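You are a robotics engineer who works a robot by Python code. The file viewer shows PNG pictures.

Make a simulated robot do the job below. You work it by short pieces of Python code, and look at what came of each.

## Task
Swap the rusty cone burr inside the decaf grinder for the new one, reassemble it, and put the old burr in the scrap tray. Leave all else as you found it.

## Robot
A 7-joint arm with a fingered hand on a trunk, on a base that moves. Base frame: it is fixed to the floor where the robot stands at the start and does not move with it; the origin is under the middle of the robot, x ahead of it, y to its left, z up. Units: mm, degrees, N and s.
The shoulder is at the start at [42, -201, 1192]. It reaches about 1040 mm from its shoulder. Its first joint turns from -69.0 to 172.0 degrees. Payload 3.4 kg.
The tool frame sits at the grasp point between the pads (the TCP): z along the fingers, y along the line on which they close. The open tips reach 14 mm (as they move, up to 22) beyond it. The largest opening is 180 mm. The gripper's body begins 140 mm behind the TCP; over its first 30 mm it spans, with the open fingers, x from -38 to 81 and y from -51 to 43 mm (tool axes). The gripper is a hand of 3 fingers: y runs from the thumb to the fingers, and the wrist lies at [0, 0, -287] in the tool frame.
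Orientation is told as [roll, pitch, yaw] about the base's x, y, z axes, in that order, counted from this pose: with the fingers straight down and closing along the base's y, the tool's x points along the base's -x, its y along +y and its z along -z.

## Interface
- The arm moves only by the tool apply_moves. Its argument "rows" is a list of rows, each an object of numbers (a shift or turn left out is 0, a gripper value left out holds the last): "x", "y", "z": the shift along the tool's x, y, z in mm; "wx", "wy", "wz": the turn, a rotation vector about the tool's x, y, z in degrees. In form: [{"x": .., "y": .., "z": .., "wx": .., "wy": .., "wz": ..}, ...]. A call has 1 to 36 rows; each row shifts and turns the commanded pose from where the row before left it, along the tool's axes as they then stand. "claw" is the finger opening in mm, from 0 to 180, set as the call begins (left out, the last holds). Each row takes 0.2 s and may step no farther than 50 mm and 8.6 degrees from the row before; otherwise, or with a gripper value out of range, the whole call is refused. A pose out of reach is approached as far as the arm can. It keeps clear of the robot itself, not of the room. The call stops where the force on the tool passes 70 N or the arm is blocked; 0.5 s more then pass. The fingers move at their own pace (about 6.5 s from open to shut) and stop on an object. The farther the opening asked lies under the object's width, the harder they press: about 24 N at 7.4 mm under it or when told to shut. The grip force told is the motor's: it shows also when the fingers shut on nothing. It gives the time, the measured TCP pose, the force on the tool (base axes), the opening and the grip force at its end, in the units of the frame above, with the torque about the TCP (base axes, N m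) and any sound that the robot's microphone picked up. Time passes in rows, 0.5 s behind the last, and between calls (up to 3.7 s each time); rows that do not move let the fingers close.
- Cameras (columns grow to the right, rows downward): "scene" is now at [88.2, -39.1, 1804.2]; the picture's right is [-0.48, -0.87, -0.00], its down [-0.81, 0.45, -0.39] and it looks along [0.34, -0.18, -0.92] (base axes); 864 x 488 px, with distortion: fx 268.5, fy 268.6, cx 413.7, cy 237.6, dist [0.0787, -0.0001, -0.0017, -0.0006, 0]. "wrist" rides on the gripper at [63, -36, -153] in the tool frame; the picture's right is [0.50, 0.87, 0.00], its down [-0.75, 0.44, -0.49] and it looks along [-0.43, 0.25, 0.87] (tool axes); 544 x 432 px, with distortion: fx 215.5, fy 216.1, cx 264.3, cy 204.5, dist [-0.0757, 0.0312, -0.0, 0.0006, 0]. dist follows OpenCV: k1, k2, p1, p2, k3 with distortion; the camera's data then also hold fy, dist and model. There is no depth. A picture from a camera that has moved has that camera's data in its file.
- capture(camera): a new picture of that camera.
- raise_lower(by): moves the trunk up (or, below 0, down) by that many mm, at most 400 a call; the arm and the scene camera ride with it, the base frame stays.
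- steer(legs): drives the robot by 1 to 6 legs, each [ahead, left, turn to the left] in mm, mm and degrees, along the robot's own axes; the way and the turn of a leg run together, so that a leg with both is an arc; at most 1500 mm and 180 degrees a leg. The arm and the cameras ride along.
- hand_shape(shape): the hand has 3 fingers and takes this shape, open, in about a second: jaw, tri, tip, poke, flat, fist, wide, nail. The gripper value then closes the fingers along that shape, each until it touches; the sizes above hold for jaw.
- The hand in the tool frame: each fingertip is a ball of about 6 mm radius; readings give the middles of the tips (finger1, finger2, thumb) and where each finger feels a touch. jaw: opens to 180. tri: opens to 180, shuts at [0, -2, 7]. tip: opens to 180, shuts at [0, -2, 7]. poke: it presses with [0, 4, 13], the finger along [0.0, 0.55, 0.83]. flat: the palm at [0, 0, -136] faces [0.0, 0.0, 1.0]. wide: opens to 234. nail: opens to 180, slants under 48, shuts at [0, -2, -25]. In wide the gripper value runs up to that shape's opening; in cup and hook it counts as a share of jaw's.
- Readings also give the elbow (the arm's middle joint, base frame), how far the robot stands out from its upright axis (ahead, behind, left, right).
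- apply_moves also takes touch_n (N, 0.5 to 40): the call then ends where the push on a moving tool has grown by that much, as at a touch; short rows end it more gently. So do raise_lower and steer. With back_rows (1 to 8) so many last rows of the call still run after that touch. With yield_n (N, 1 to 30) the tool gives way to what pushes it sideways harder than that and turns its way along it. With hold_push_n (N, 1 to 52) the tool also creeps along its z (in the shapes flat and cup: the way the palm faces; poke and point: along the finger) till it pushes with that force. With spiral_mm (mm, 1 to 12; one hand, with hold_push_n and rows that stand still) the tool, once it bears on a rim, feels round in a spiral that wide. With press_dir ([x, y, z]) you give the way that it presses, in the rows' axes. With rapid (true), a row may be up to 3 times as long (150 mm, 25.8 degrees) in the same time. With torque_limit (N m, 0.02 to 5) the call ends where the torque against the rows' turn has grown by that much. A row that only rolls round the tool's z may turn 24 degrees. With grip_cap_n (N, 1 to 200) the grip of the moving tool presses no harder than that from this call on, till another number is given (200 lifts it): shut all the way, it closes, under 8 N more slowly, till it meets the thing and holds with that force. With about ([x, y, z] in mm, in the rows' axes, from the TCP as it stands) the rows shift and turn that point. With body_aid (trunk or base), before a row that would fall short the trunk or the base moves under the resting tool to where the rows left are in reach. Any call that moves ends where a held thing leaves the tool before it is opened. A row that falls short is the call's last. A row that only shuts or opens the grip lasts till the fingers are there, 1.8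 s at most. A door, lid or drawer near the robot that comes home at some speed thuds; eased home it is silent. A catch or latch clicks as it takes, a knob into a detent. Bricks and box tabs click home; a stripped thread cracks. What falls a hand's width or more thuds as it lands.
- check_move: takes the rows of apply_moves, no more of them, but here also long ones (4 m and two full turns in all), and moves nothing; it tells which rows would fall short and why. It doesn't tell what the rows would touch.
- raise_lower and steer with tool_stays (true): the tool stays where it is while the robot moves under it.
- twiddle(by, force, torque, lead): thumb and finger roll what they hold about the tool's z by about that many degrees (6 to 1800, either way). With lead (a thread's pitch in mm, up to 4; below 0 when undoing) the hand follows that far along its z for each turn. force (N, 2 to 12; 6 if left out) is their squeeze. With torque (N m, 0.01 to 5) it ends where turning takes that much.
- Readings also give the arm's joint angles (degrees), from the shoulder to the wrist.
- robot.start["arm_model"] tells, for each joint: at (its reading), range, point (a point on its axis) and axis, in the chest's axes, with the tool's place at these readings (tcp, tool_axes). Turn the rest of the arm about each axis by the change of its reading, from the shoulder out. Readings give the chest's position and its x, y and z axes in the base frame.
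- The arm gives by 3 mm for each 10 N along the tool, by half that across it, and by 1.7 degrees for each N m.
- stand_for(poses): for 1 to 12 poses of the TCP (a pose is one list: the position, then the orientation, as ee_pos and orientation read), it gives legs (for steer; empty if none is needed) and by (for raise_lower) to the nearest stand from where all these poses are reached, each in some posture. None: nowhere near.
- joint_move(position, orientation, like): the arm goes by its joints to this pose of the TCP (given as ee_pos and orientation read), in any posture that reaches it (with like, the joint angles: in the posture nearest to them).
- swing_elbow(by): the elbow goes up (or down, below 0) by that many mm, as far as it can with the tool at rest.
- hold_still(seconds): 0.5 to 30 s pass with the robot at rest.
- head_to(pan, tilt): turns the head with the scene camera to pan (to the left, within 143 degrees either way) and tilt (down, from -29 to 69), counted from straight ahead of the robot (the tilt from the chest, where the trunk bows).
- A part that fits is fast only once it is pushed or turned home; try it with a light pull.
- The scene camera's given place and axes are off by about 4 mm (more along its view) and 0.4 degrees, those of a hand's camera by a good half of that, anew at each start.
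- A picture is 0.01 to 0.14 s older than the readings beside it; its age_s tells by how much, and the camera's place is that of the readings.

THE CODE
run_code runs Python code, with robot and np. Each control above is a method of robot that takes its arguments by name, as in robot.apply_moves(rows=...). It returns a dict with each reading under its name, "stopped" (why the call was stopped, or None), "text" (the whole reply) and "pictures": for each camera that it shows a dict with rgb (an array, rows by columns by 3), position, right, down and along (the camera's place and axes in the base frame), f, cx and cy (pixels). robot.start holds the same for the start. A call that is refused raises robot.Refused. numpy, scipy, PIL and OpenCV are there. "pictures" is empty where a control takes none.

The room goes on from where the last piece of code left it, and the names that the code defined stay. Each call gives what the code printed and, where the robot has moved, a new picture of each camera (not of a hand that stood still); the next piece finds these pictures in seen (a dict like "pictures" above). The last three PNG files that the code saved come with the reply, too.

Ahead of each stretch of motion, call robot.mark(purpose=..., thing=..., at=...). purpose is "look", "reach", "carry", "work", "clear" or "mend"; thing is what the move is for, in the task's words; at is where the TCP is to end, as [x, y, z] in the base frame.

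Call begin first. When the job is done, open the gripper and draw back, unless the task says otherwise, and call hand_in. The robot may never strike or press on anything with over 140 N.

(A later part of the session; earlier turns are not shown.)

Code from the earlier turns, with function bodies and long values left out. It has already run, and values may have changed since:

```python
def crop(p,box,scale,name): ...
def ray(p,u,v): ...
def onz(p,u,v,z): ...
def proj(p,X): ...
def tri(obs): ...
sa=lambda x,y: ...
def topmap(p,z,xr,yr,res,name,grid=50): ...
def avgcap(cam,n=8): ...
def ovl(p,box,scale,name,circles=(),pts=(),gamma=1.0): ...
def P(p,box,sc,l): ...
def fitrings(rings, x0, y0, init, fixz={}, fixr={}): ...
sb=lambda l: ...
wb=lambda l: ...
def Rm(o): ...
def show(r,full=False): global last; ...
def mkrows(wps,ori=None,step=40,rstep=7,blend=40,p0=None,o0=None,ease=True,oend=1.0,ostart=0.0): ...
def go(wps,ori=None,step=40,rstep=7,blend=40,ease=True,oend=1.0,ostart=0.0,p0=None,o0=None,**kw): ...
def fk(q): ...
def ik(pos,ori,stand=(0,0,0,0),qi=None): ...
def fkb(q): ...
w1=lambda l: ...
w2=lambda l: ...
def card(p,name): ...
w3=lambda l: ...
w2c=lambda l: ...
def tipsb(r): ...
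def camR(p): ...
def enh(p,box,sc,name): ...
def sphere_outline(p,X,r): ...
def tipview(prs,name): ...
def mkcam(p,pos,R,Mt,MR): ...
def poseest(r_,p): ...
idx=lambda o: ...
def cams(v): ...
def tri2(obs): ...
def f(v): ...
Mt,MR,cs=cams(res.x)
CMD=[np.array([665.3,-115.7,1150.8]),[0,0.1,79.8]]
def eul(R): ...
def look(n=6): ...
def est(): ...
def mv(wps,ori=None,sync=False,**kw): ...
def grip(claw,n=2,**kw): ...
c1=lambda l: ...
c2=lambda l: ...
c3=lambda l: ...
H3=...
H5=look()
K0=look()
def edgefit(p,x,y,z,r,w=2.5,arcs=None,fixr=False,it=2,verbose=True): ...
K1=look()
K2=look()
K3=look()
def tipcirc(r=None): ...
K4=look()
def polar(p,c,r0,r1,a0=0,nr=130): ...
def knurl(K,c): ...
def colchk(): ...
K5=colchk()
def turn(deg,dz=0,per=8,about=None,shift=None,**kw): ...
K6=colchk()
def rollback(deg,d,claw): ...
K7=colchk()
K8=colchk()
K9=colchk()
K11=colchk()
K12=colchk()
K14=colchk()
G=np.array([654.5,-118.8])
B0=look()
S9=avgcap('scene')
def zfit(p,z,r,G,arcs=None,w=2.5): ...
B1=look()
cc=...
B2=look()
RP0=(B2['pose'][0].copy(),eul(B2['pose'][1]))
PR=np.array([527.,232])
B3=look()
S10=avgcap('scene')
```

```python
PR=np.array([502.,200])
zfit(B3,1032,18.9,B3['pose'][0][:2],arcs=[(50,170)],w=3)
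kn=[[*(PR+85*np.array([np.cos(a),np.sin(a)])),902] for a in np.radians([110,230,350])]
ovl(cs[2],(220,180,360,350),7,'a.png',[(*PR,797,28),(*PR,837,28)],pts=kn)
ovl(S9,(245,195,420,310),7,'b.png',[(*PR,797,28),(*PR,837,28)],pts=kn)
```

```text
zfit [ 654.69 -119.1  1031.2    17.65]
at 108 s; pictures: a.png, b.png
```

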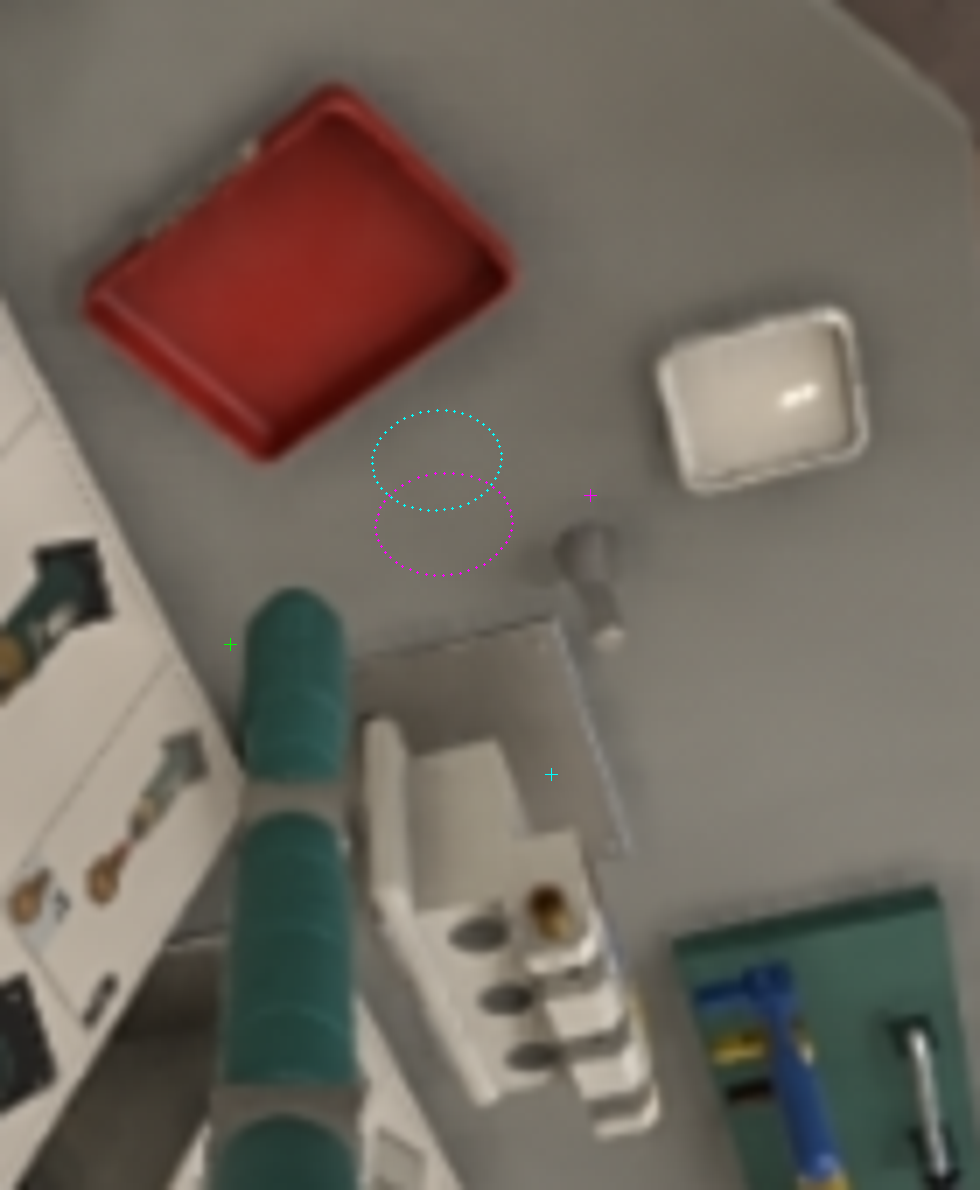

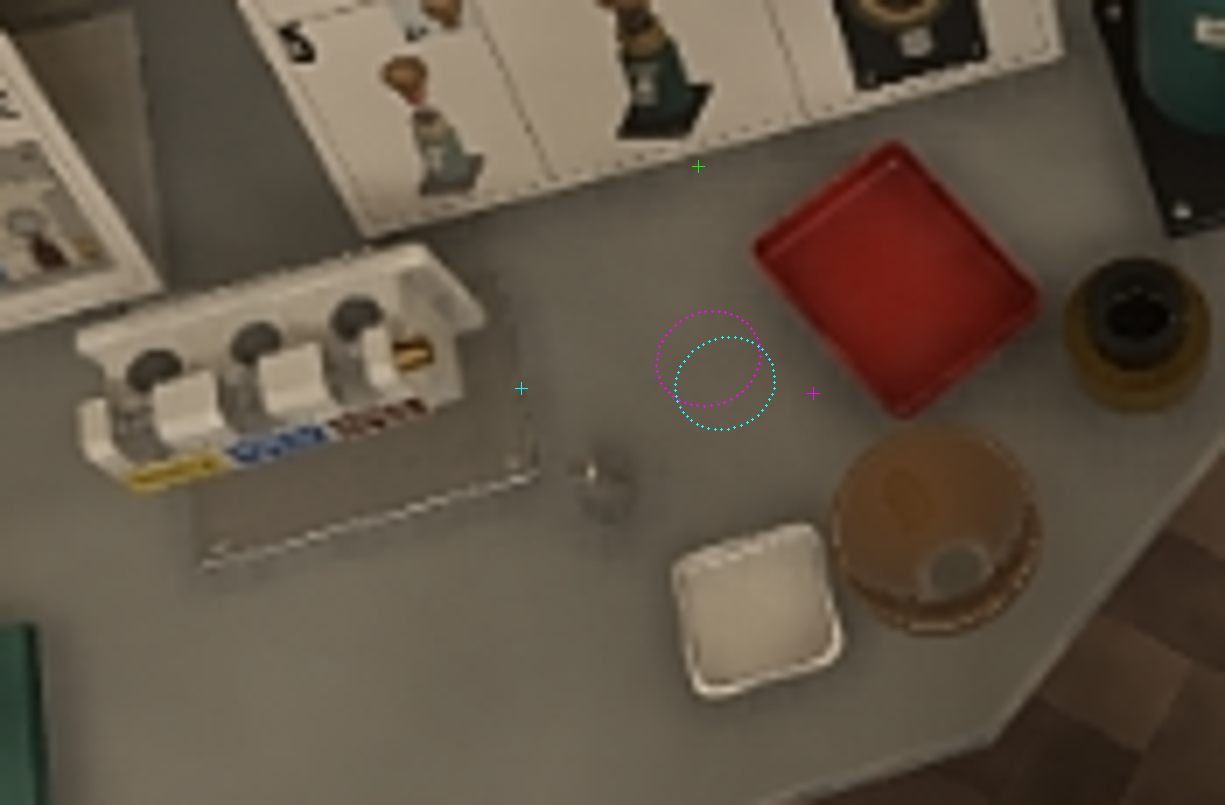

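```python
CMD[1]=[0.1,-0.03,79.8]
wp=[[590,10,1072],[*PR,980],[*PR,856]]
t=robot.check_move(rows=mkrows(wp+[[*PR,820]],CMD[1],p0=CMD[0],o0=CMD[1],blend=70))['text'];print(t)
if t.startswith('every'):
    mv(wp,step=28,blend=70)
    mv([[*PR,825]],step=2.5,touch_n=2.5,ease=False)
    B4=look()
    ovl(B4,(190,85,400,295),6,'a.png',gamma=.7)
```

```text
every row is in reach
fingertips at the last pose, as now bent (base frame): [[482.0, 177.0, 814.0], [491.0, 230.0, 814.0], [533.0, 195.0, 815.0]]
time_s: 112.2
ee_pos: [502.1, 201.0, 857.3]
orientation: [0.2, -0.4, 79.8]
wrist_force: [0.3, -0.1, -2.6]
moment: [-0.02, 0.03, 0.03]
gripper_width: 52.6
gripper_force: 11.7
fingertips: [[26.7, 16.1, 5.7], [-26.5, 15.9, 7.5], [0.3, -31.2, 6.1]]
touch: [[23.6, 12.9, 6.4], [-23.4, 13.9, 7.4], [-0.5, -28.5, 5.7]]
joint angles: [96.3, 21.7, -99.9, 85.8, -87.4, 80.7, 94.1]
elbow: [494.8, -155.6, 1199.5]
joints allow a turn about the tool's z of: [80.0, -260.0]
--
est [502.1 200.9 856.8] [ 0.16 -0.39 79.83] est-cmd [0.1 0.9 0.8] stopped None
time_s: 114.3
ee_pos: [503.6, 201.8, 843.0]
orientation: [0.1, -0.4, 79.8]
wrist_force: [-0.8, 0.7, -0.7]
moment: [0.01, 0.01, -0.01]
gripper_width: 52.6
gripper_force: 12.2
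fingertips: [[27.3, 14.1, 6.4], [-27.5, 14.8, 6.8], [0.3, -31.2, 6.1]]
touch: [[22.9, 12.4, 6.0], [-24.0, 13.7, 6.6], [-0.4, -28.4, 5.6]]
joint angles: [95.2, 21.4, -101.1, 85.1, -88.1, 79.1, 93.8]
elbow: [492.3, -151.1, 1196.3]
joints allow a turn about the tool's z of: [80.0, -260.0]
stopped in row 8: the force on the tool changed by as much as was asked; the commanded pose now lies on the row's line, as far along as the tool got
--
est [503.3 200.5 842.2] [ 0.13 -0.39 79.8 ] est-cmd [ 1.3  0.5 17.2] stopped stopped in row 8: the force on the tool changed by as much as was asked; the commanded pose now lies on the row's line, as far along as the tool got
at 114 s; pictures: scene, wrist, a.png
```

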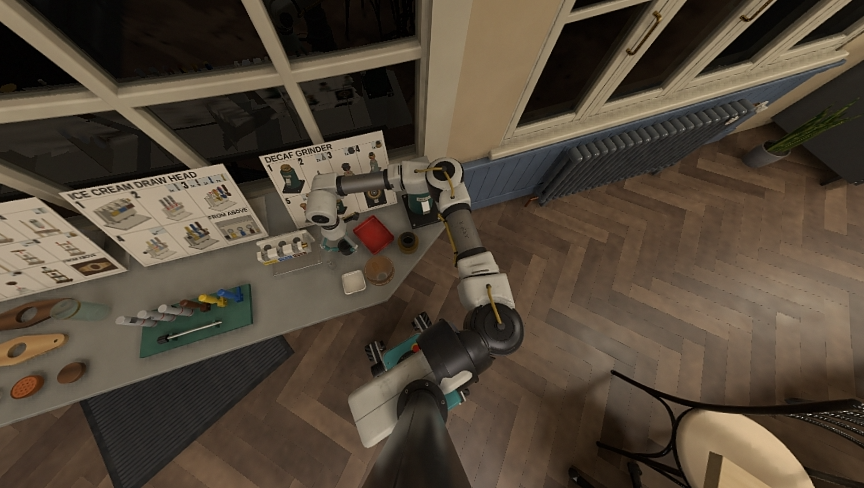

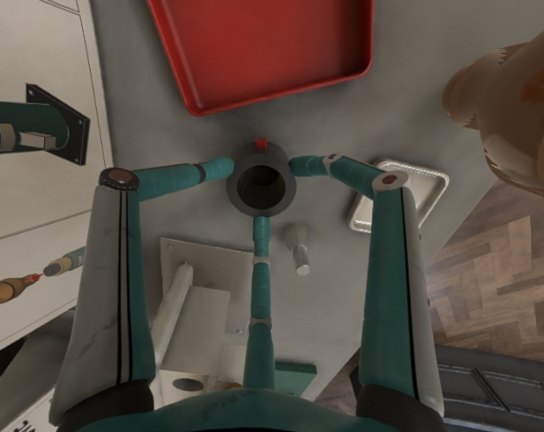

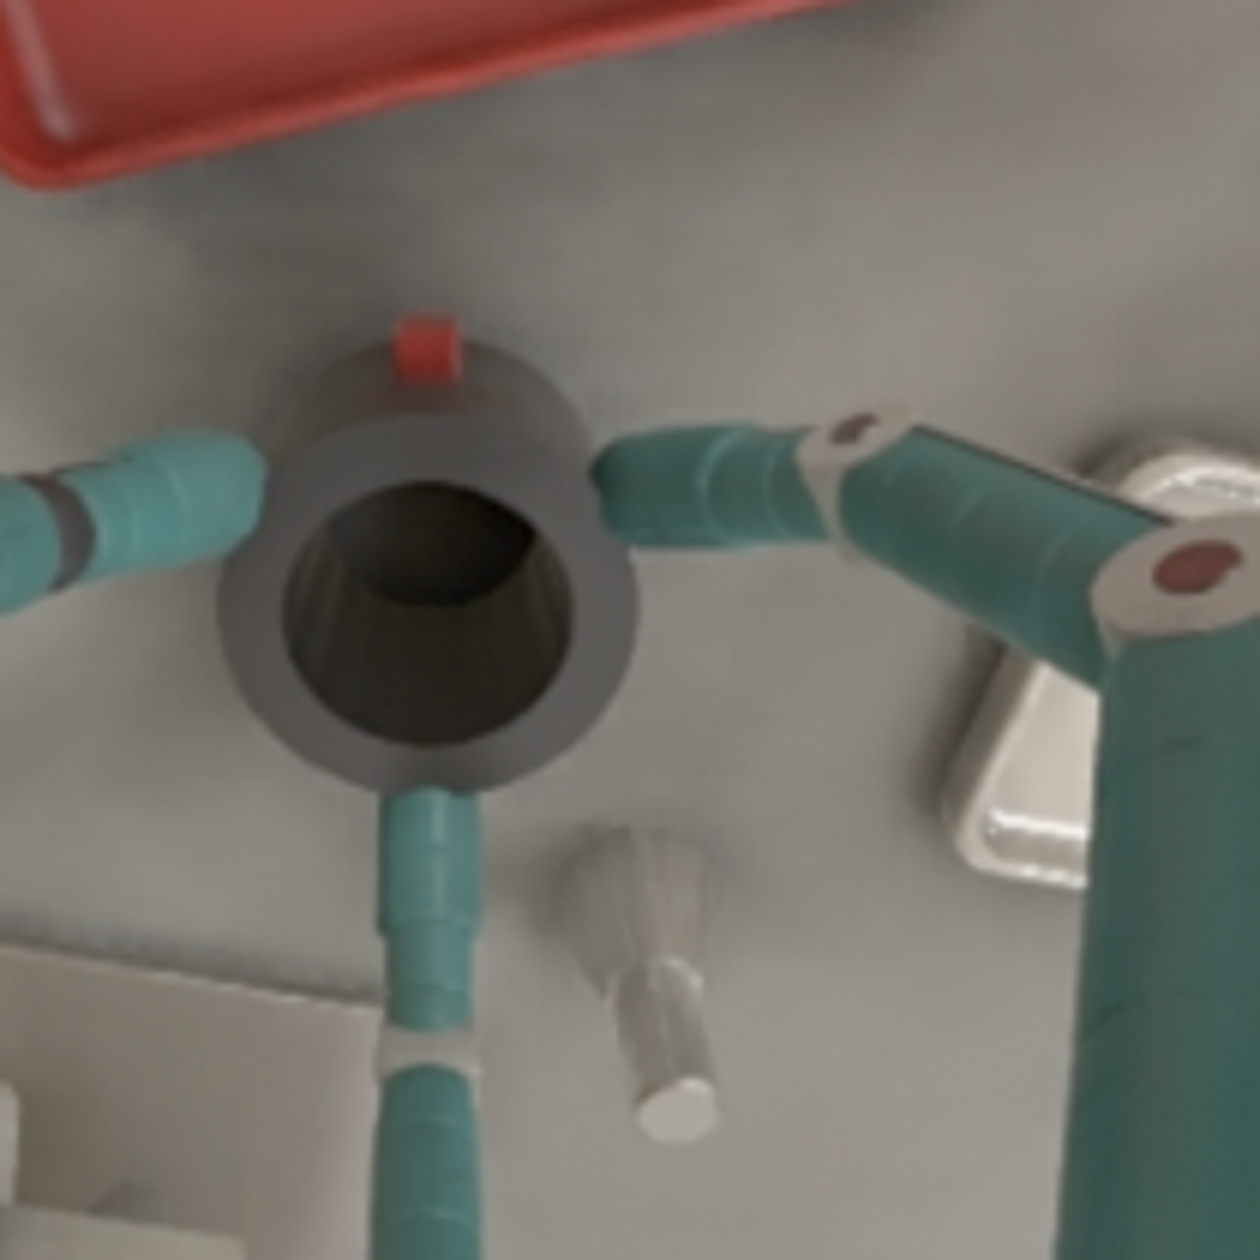

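```python
CMD[0]=np.array([502.8,200.6,842.3]);CMD[1]=[.14,-.35,79.8];RP=(CMD[0].copy(),list(CMD[1]))
robot.mark(purpose='clear',thing='ring burr',at=[503,200,900])
show(robot.apply_moves(rows=[{'z':0.3},{}],claw=68));CMD[0][2]-=.3
B5=look()
robot.mark(purpose='reach',thing='rusty cone burr',at=[*G,1010])
mv([[502.8,200.6,985],[590,10,1052],[*G,1048]],[0,0,80],step=30,blend=70)
O0=look()
ovl(B5,(190,85,400,295),4,'b.png',gamma=.7)
ovl(O0,(200,85,330,215),9.5,'a.png',gamma=.6)
edgefit(O0,*G,1015,7,arcs=[(-10,230)])
```

```text
time_s: 116.5
ee_pos: [502.8, 200.6, 841.6]
orientation: [0.1, -0.4, 79.8]
wrist_force: [-0.2, 0.3, 0.4]
moment: [-0.01, -0.01, 0.04]
gripper_width: 67.6
gripper_force: 0.1
fingertips: [[34.8, 20.5, 7.7], [-34.7, 20.5, 7.1], [-0.7, -39.9, 7.2]]
joint angles: [95.0, 21.4, -101.2, 85.0, -88.2, 79.0, 93.8]
elbow: [493.9, -149.0, 1194.2]
joints allow a turn about the tool's z of: [80.0, -260.0]
--
time_s: 121.4
ee_pos: [653.8, -117.0, 1050.2]
orientation: [-0.4, -0.1, 79.9]
wrist_force: [0.0, -0.1, 0.5]
moment: [0.02, 0.0, -0.02]
gripper_width: 67.6
gripper_force: 0.0
fingertips: [[34.8, 20.5, 7.7], [-34.7, 20.5, 7.1], [-0.7, -39.9, 7.2]]
joint angles: [111.9, 56.9, -94.8, 81.3, -82.4, 101.3, 55.1]
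elbow: [423.2, -384.1, 1263.9]
joints allow a turn about the tool's z of: [120.0, -220.0]
--
est [ 653.8 -117.8 1048.8] [-0.36 -0.08 79.91] est-cmd [-0.7  1.   0.8] stopped None
circle [ 653.52 -118.55 1015.      6.91] mad 0.11
at 121 s; pictures: scene, wrist, b.png, a.png
```

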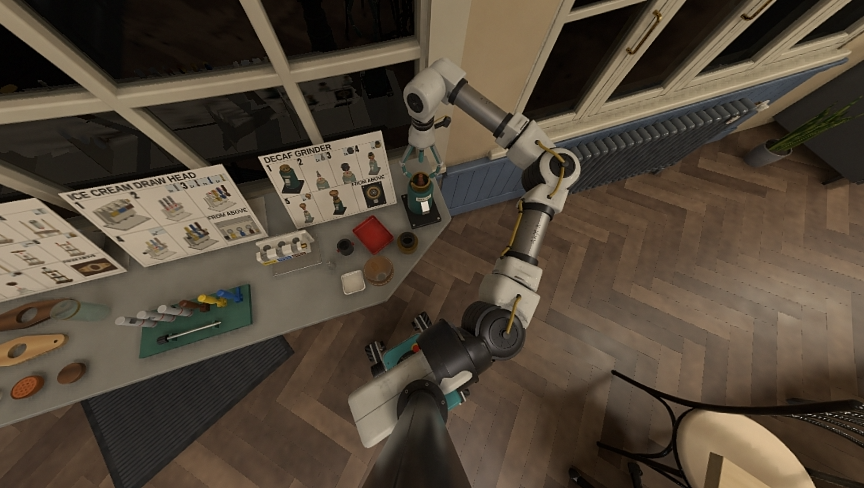

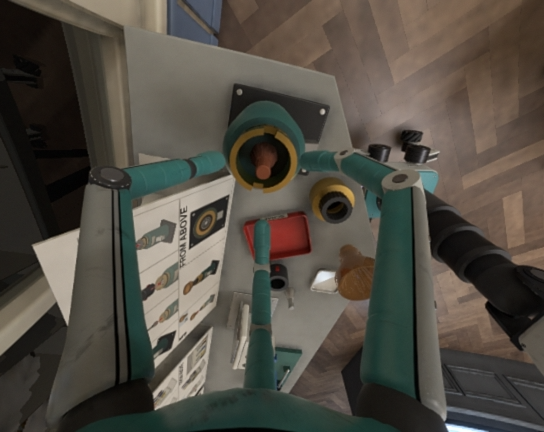

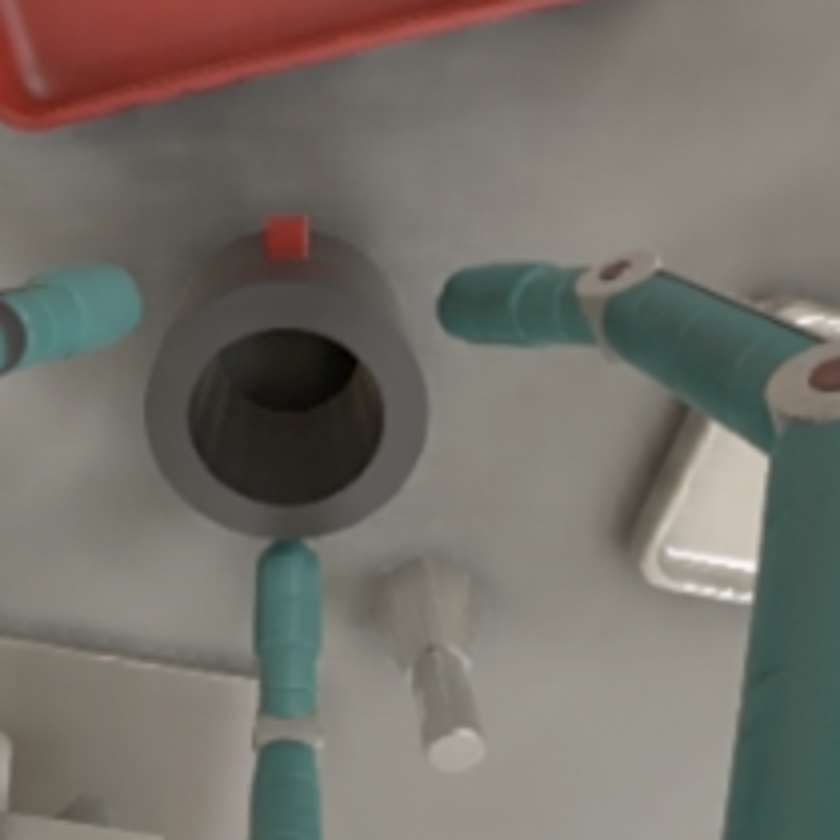

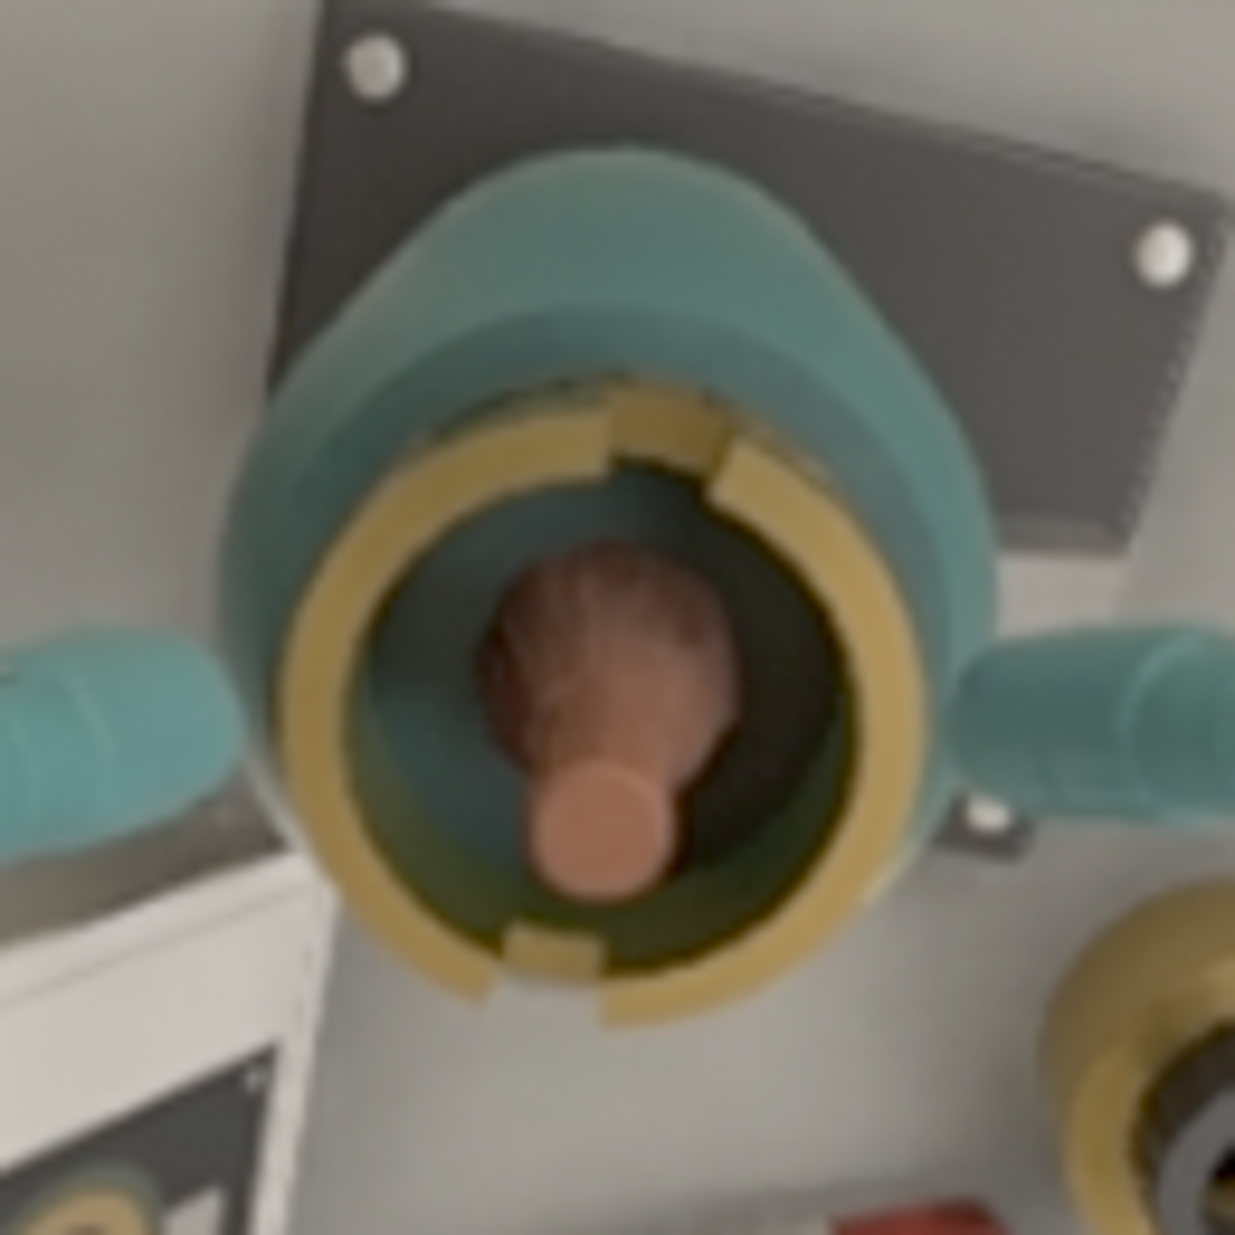

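```python
ni=edgefit(O0,*G,987,28.5);no=edgefit(O0,*G,987,35,arcs=[(-50,80),(130,255)]);edgefit(O0,*G,962,16,arcs=[(180,400)])
CMD[0]=np.array([654.1,-118.0,1048.6]);CMD[1]=[-.3,-.07,79.92]
mv([[654.2,-118.8,1028],[654.2,-118.8,1011]],[0,0,80],step=6,claw=26)
O1=look();a=edgefit(O1,*G,1015,7,arcs=[(-10,230)]);d=O1['pose'][1].T@(np.array(a[:3])-O1['pose'][0]);print(d)
show(robot.apply_moves(rows=[dict(x=float(d[0]),y=float(d[1])),{},{}],claw=4,grip_cap_n=10));print(tipcirc())
O2=look();CMD[0]=O2['pose'][0].copy();print(CMD)
PT_=np.array([545.,92])
robot.mark(purpose='carry',thing='rusty cone burr to the scrap tray',at=[*PT_,853])
mv([CMD[0]+[0,0,50]],step=5,touch_n=6)
O3=look();S11=avgcap('scene')
ovl(O2,(200,95,330,225),7,'a.png',gamma=.6)
ovl(O3,(200,95,330,225),7,'b.png',gamma=.6)
ovl(S11,(395,135,450,235),11,'c.png',gamma=.7)
```

```text
circle [ 653.99 -117.9   987.     28.29] mad 0.12
circle [ 654.01 -118.27  987.     34.96] mad 0.11
circle [ 654.   -118.24  962.     15.56] mad 0.23
time_s: 123.6
ee_pos: [653.1, -117.8, 1012.2]
orientation: [-0.1, 0.0, 80.4]
wrist_force: [-0.1, 0.1, 0.3]
moment: [0.0, 0.03, 0.0]
gripper_width: 25.1
gripper_force: 0.0
fingertips: [[16.3, 8.8, 7.6], [-16.3, 9.1, 7.3], [-0.9, -18.7, 7.0]]
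joint angles: [108.7, 58.1, -95.2, 83.2, -83.7, 97.8, 55.1]
elbow: [426.5, -386.1, 1252.0]
joints allow a turn about the tool's z of: [120.0, -220.0]
--
est [ 653.1 -118.4 1011.4] [-0.18 -0.04 80.34] est-cmd [-1.1  0.4  0.4] stopped None
circle [ 653.3  -118.75 1015.      6.83] mad 0.09
[ 0.33280278 -0.22330558 -3.58747225]
time_s: 125.2
ee_pos: [654.3, -117.7, 1011.5]
orientation: [-0.1, -0.1, 80.4]
wrist_force: [-1.1, 0.3, 0.4]
mean force: [-0.04, 0.24, -0.29]
moment: [0.02, -0.01, 0.0]
gripper_width: 12.7
gripper_force: 10.2
fingertips: [[9.2, 4.9, 7.7], [-9.1, 5.5, 7.0], [-0.2, -11.3, 6.1]]
touch: [[6.7, 3.7, 7.4], [-6.5, 3.2, 6.8], [0.2, -6.9, 6.0]]
joint angles: [108.6, 58.1, -95.3, 83.2, -83.7, 97.8, 55.0]
elbow: [426.1, -387.5, 1250.0]
joints allow a turn about the tool's z of: [120.0, -220.0]
--
(array([-0.1, -0.5]), 10.8)
[array([ 654.06352404, -118.66571708, 1010.8759855 ]), [0, 0, 80]]
time_s: 128.0
ee_pos: [654.2, -118.4, 1062.6]
orientation: [0.3, 0.4, 80.4]
wrist_force: [0.6, 0.0, -1.7]
moment: [-0.02, -0.03, -0.01]
gripper_width: 12.7
gripper_force: 9.6
fingertips: [[9.2, 4.9, 7.7], [-9.1, 5.5, 7.0], [-0.2, -11.3, 6.1]]
touch: [[6.0, 3.8, 6.7], [-6.0, 3.3, 6.8], [-0.4, -6.5, 6.1]]
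joint angles: [113.0, 56.1, -94.9, 79.7, -81.8, 103.0, 53.9]
elbow: [427.4, -378.4, 1269.5]
joints allow a turn about the tool's z of: [120.0, -220.0]
--
est [ 653.7 -119.1 1062. ] [ 0.32  0.4  80.38] est-cmd [-0.4 -0.4  1.1] stopped None
at 128 s; pictures: scene, wrist, a.png, b.png, c.png
```

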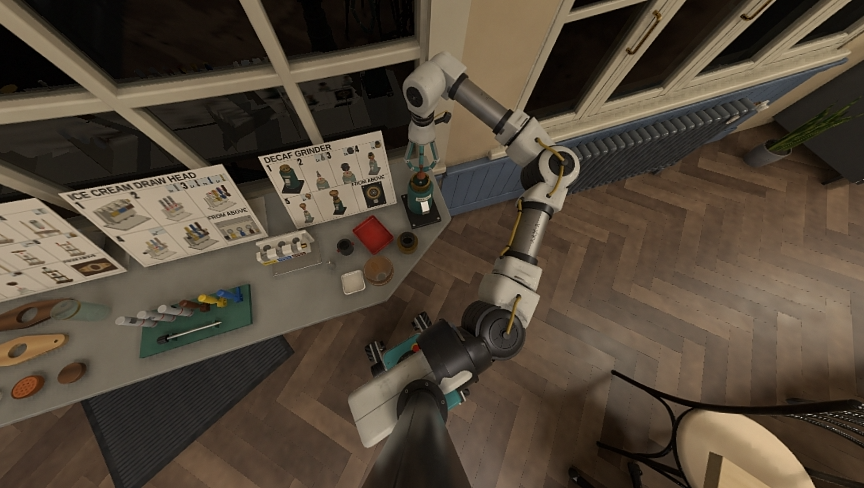

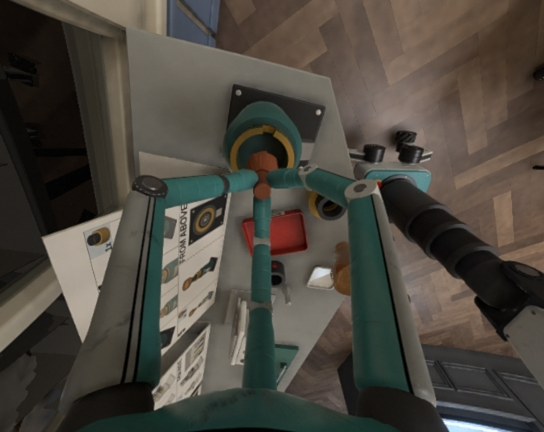

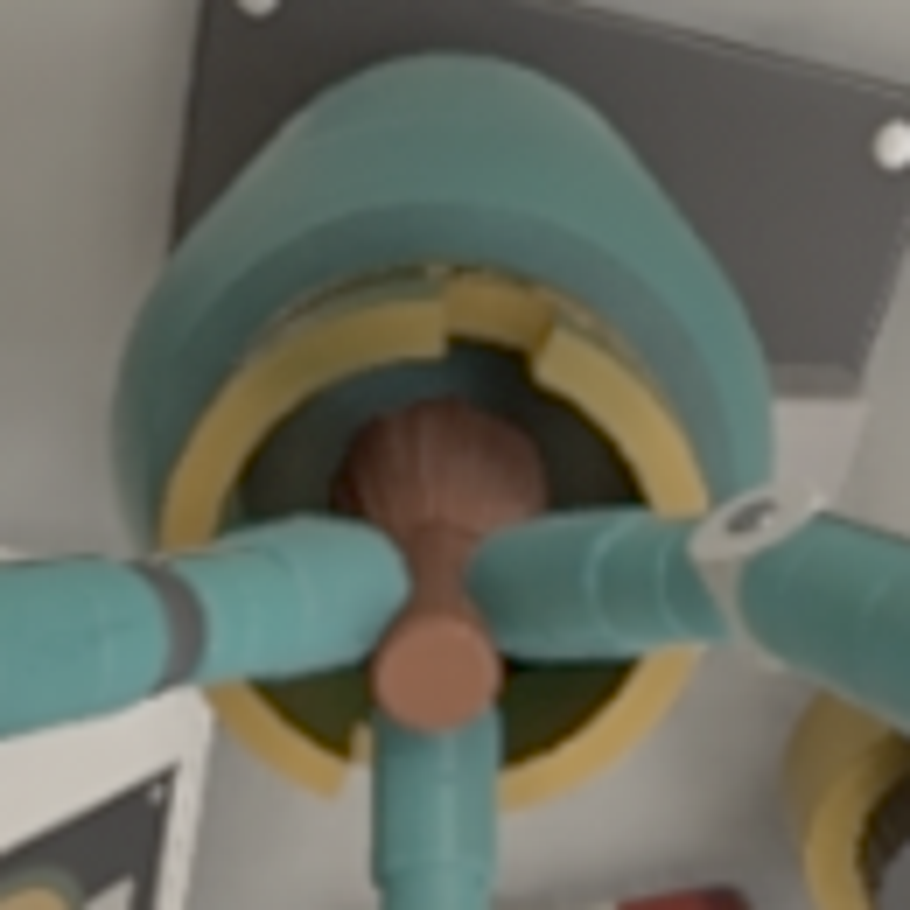

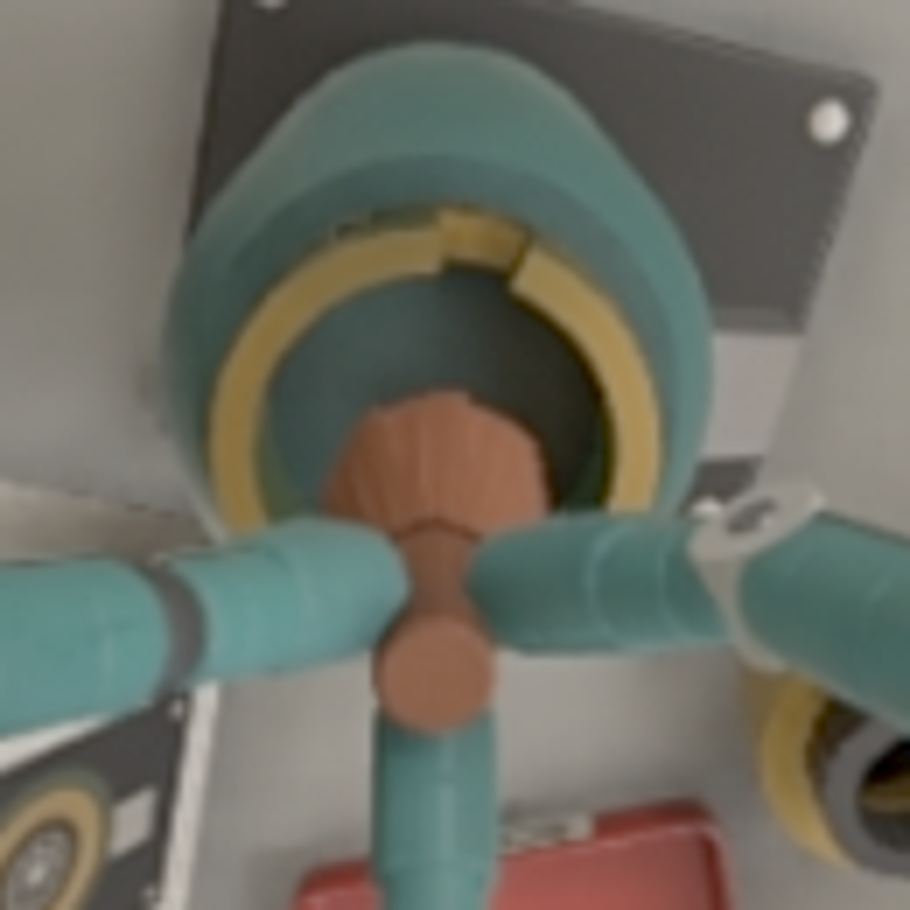

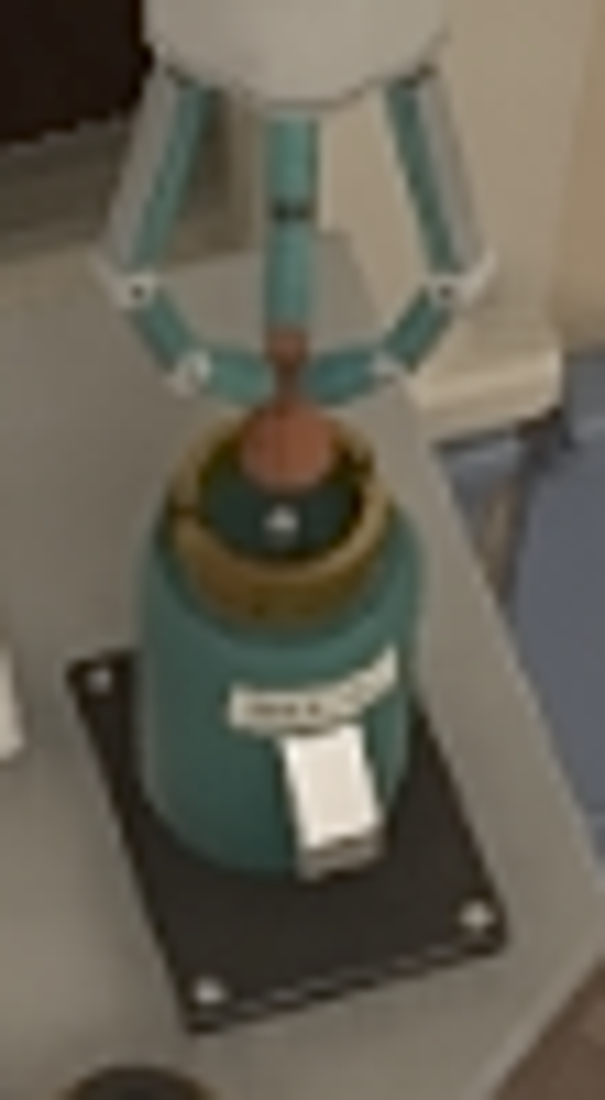

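```python
CMD[0]=np.array([653.9,-118.9,1061.5]);CMD[1]=[.15,.2,80.35]
mv([[628,-92,1061]],[0,0,80],step=14)
O4=look(12)
u,v=proj(O4,[*G,970])[0].astype(int);box=(int(u)-35,int(v)-35,int(u)+35,int(v)+35);print(box)
ovl(O4,box,16,'a.png',pts=[[*G,z] for z in (960,970,980)],gamma=.6)
```

```text
time_s: 129.3
ee_pos: [629.0, -91.8, 1062.0]
orientation: [-0.2, -0.1, 80.0]
wrist_force: [0.7, 1.0, -0.3]
moment: [0.02, 0.01, -0.03]
gripper_width: 10.9
gripper_force: 9.4
fingertips: [[9.2, 4.9, 7.7], [-9.1, 5.5, 7.0], [0.2, -11.3, 6.8]]
touch: [[5.1, 3.3, 7.1], [-6.6, 2.3, 6.6], [0.1, -7.4, 6.1]]
joint angles: [112.7, 55.7, -93.9, 85.3, -80.8, 102.2, 60.5]
elbow: [430.1, -375.0, 1271.8]
joints allow a turn about the tool's z of: [110.0, -230.0]
--
est [ 628.4  -92.3 1061.1] [-0.17 -0.14 80.  ] est-cmd [ 0.4 -0.3  0.1] stopped None
(213, 88, 283, 158)
at 129 s; pictures: scene, wrist, a.png
```

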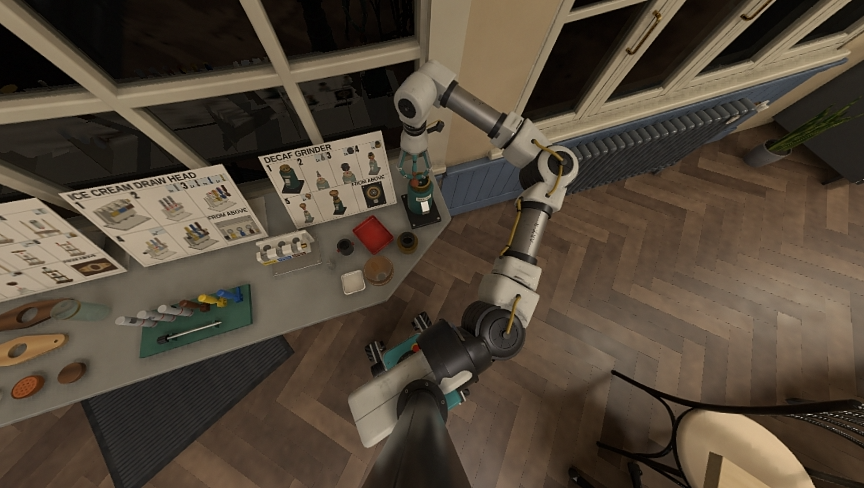

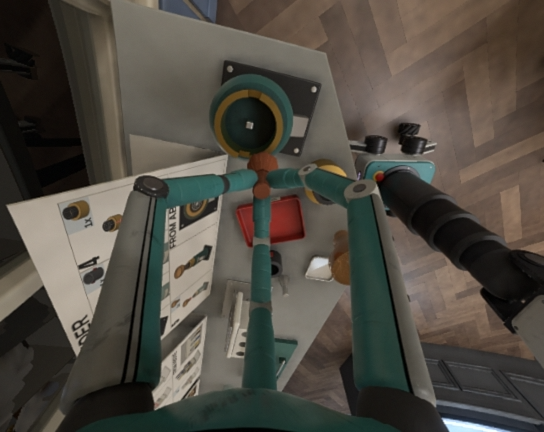

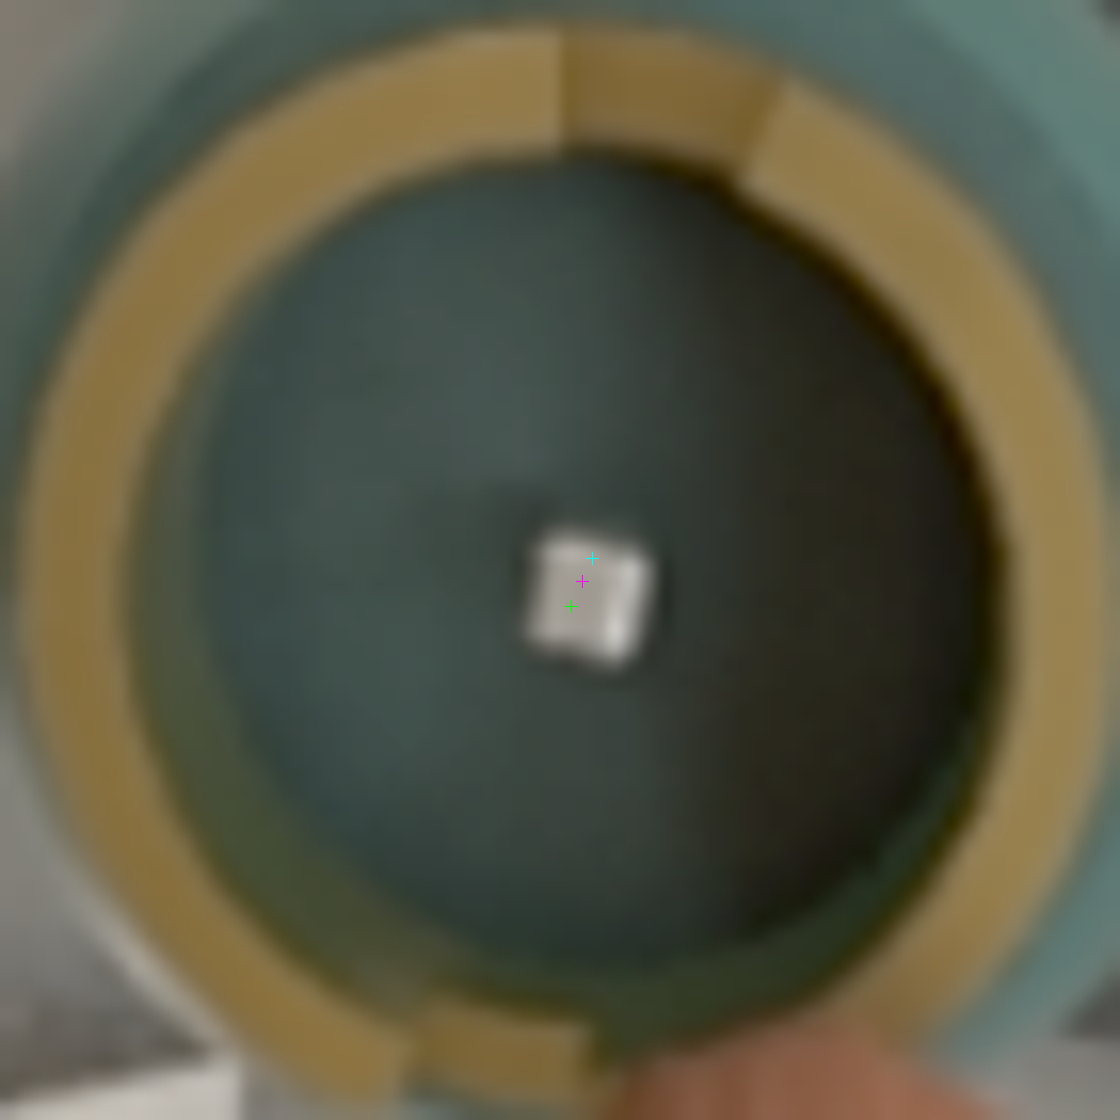

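```python
PT_=np.array([548.,88])
mv([[565,40,1050],[*PT_,960],[*PT_,868]],step=28,blend=70)
O5=look()
mv([[*PT_,835]],step=2.5,touch_n=2,ease=False)
O6=look()
ovl(O6,(200,95,330,225),8,'a.png',gamma=.7)
```

```text
time_s: 132.6
ee_pos: [550.3, 88.7, 869.4]
orientation: [-0.1, -0.1, 79.9]
wrist_force: [-0.9, 0.3, -1.8]
moment: [0.0, 0.01, -0.01]
gripper_width: 10.9
gripper_force: 10.2
fingertips: [[9.2, 4.9, 7.7], [-9.1, 5.5, 7.0], [0.2, -11.3, 6.8]]
touch: [[5.1, 3.2, 6.8], [-5.5, 3.2, 6.6], [0.6, -6.5, 7.1]]
joint angles: [96.9, 37.2, -99.8, 92.1, -88.3, 81.9, 84.8]
elbow: [482.8, -257.0, 1208.7]
joints allow a turn about the tool's z of: [90.0, -250.0]
--
est [550.4  88.4 867.9] [-0.11 -0.11 79.9 ] est-cmd [ 2.4  0.4 -0.1] stopped None
time_s: 134.7
ee_pos: [550.1, 89.1, 854.8]
orientation: [-0.1, -0.1, 79.9]
wrist_force: [0.2, -0.7, -1.0]
moment: [0.01, 0.01, -0.01]
gripper_width: 10.9
gripper_force: 10.4
fingertips: [[9.2, 4.9, 7.7], [-9.1, 5.5, 7.0], [0.2, -11.3, 6.8]]
touch: [[5.4, 3.3, 7.6], [-5.5, 3.1, 7.2], [-0.1, -7.1, 6.8]]
joint angles: [95.8, 37.2, -100.2, 92.0, -89.2, 80.8, 84.8]
elbow: [484.8, -256.3, 1202.3]
joints allow a turn about the tool's z of: [80.0, -250.0]
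stopped in row 8: the force on the tool changed by as much as was asked; the commanded pose now lies on the row's line, as far along as the tool got
--
est [550.2  88.6 854.3] [-0.14 -0.08 79.9 ] est-cmd [ 2.2  0.6 19.3] stopped stopped in row 8: the force on the tool changed by as much as was asked; the commanded pose now lies on the row's line, as far along as the tool got
at 135 s; pictures: scene, wrist, a.png
```

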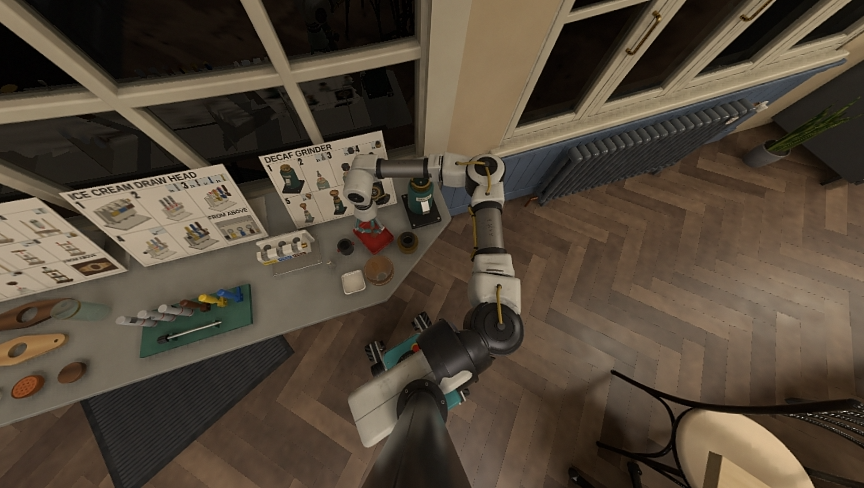

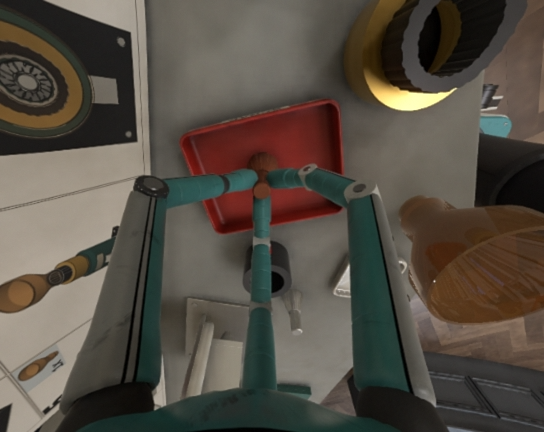

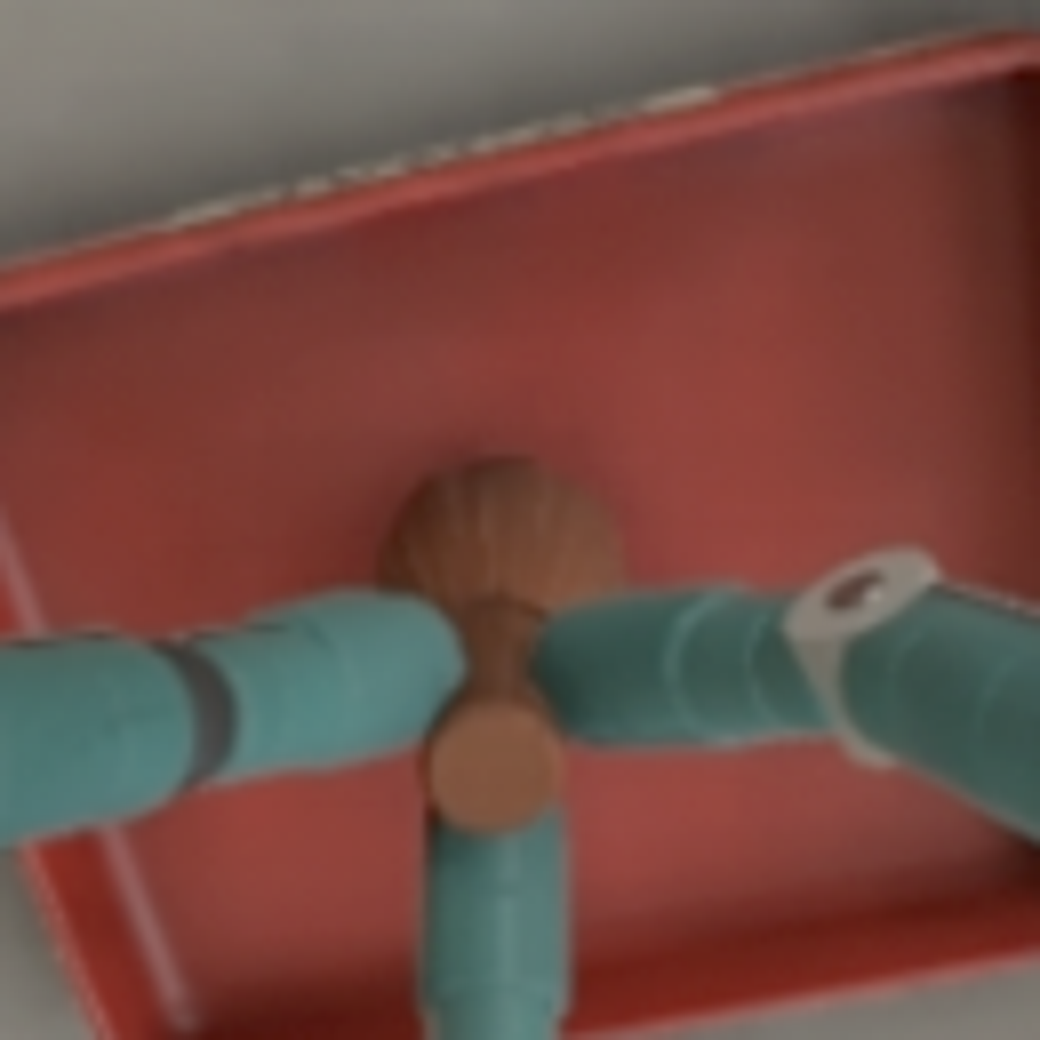

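```python
NB,e=tri(P(H3,(130,30),4.5,[(155,1108)])+P(B4,(190,85),6,[(677,1112)])+P(H5,(130,30),3.5,[(167,777)])+[(O6,297,331)]);print(NB,e)
ovl(O6,(0,40,130,130),9,'c.png',gamma=.8)
CMD[0]=np.array([549.8,88.5,854.3]);CMD[1]=[-.12,-.09,79.9]
robot.mark(purpose='clear',thing='rusty cone burr',at=[550,88,900])
show(robot.apply_moves(rows=[{'z':0.4},{}],claw=30));CMD[0][2]-=.4
O7=look()
robot.mark(purpose='reach',thing='new cone burr',at=[NB[0],NB[1],851])
if abs(NB[0]-440)<8 and abs(NB[1]-260)<10:
    mv([[549.8,88.5,925],[NB[0]+8,NB[1]-12,925],[NB[0],NB[1],890]],[0,0,80],step=24,blend=35)
    N0=look(12)
    ovl(N0,(230,130,300,200),14,'a.png',gamma=1)
    enh(O7,(230,135,300,205),12,'b.png')
```

```text
[440.3 261.3 852.3] [0.7, 0.7, 0.7, 0.8]
time_s: 136.1
ee_pos: [550.6, 89.3, 856.2]
orientation: [-0.1, -0.1, 79.9]
wrist_force: [-0.2, -0.2, -0.6]
moment: [0.03, 0.01, 0.01]
gripper_width: 31.0
gripper_force: 0.0
fingertips: [[17.7, 10.2, 7.3], [-19.0, 10.6, 6.7], [0.0, -20.9, 7.2]]
joint angles: [95.8, 37.1, -100.2, 92.0, -89.2, 80.8, 85.0]
elbow: [484.8, -255.9, 1201.2]
joints allow a turn about the tool's z of: [80.0, -250.0]
--
time_s: 140.0
ee_pos: [440.1, 262.2, 890.3]
orientation: [0.0, 0.0, 79.8]
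wrist_force: [-1.0, 0.1, -0.9]
moment: [0.03, 0.01, 0.0]
gripper_width: 30.7
gripper_force: 0.0
fingertips: [[17.7, 10.2, 7.3], [-19.0, 10.6, 6.7], [0.0, -20.9, 7.2]]
joint angles: [97.6, 12.1, -97.5, 84.7, -86.1, 83.7, 102.4]
elbow: [484.0, -87.9, 1216.9]
joints allow a turn about the tool's z of: [70.0, -270.0]
--
est [440.3 261.7 889.6] [ 0.   -0.03 79.84] est-cmd [ 0.   0.4 -0.4] stopped None
at 140 s; pictures: scene, wrist, c.png, a.png, b.png
```

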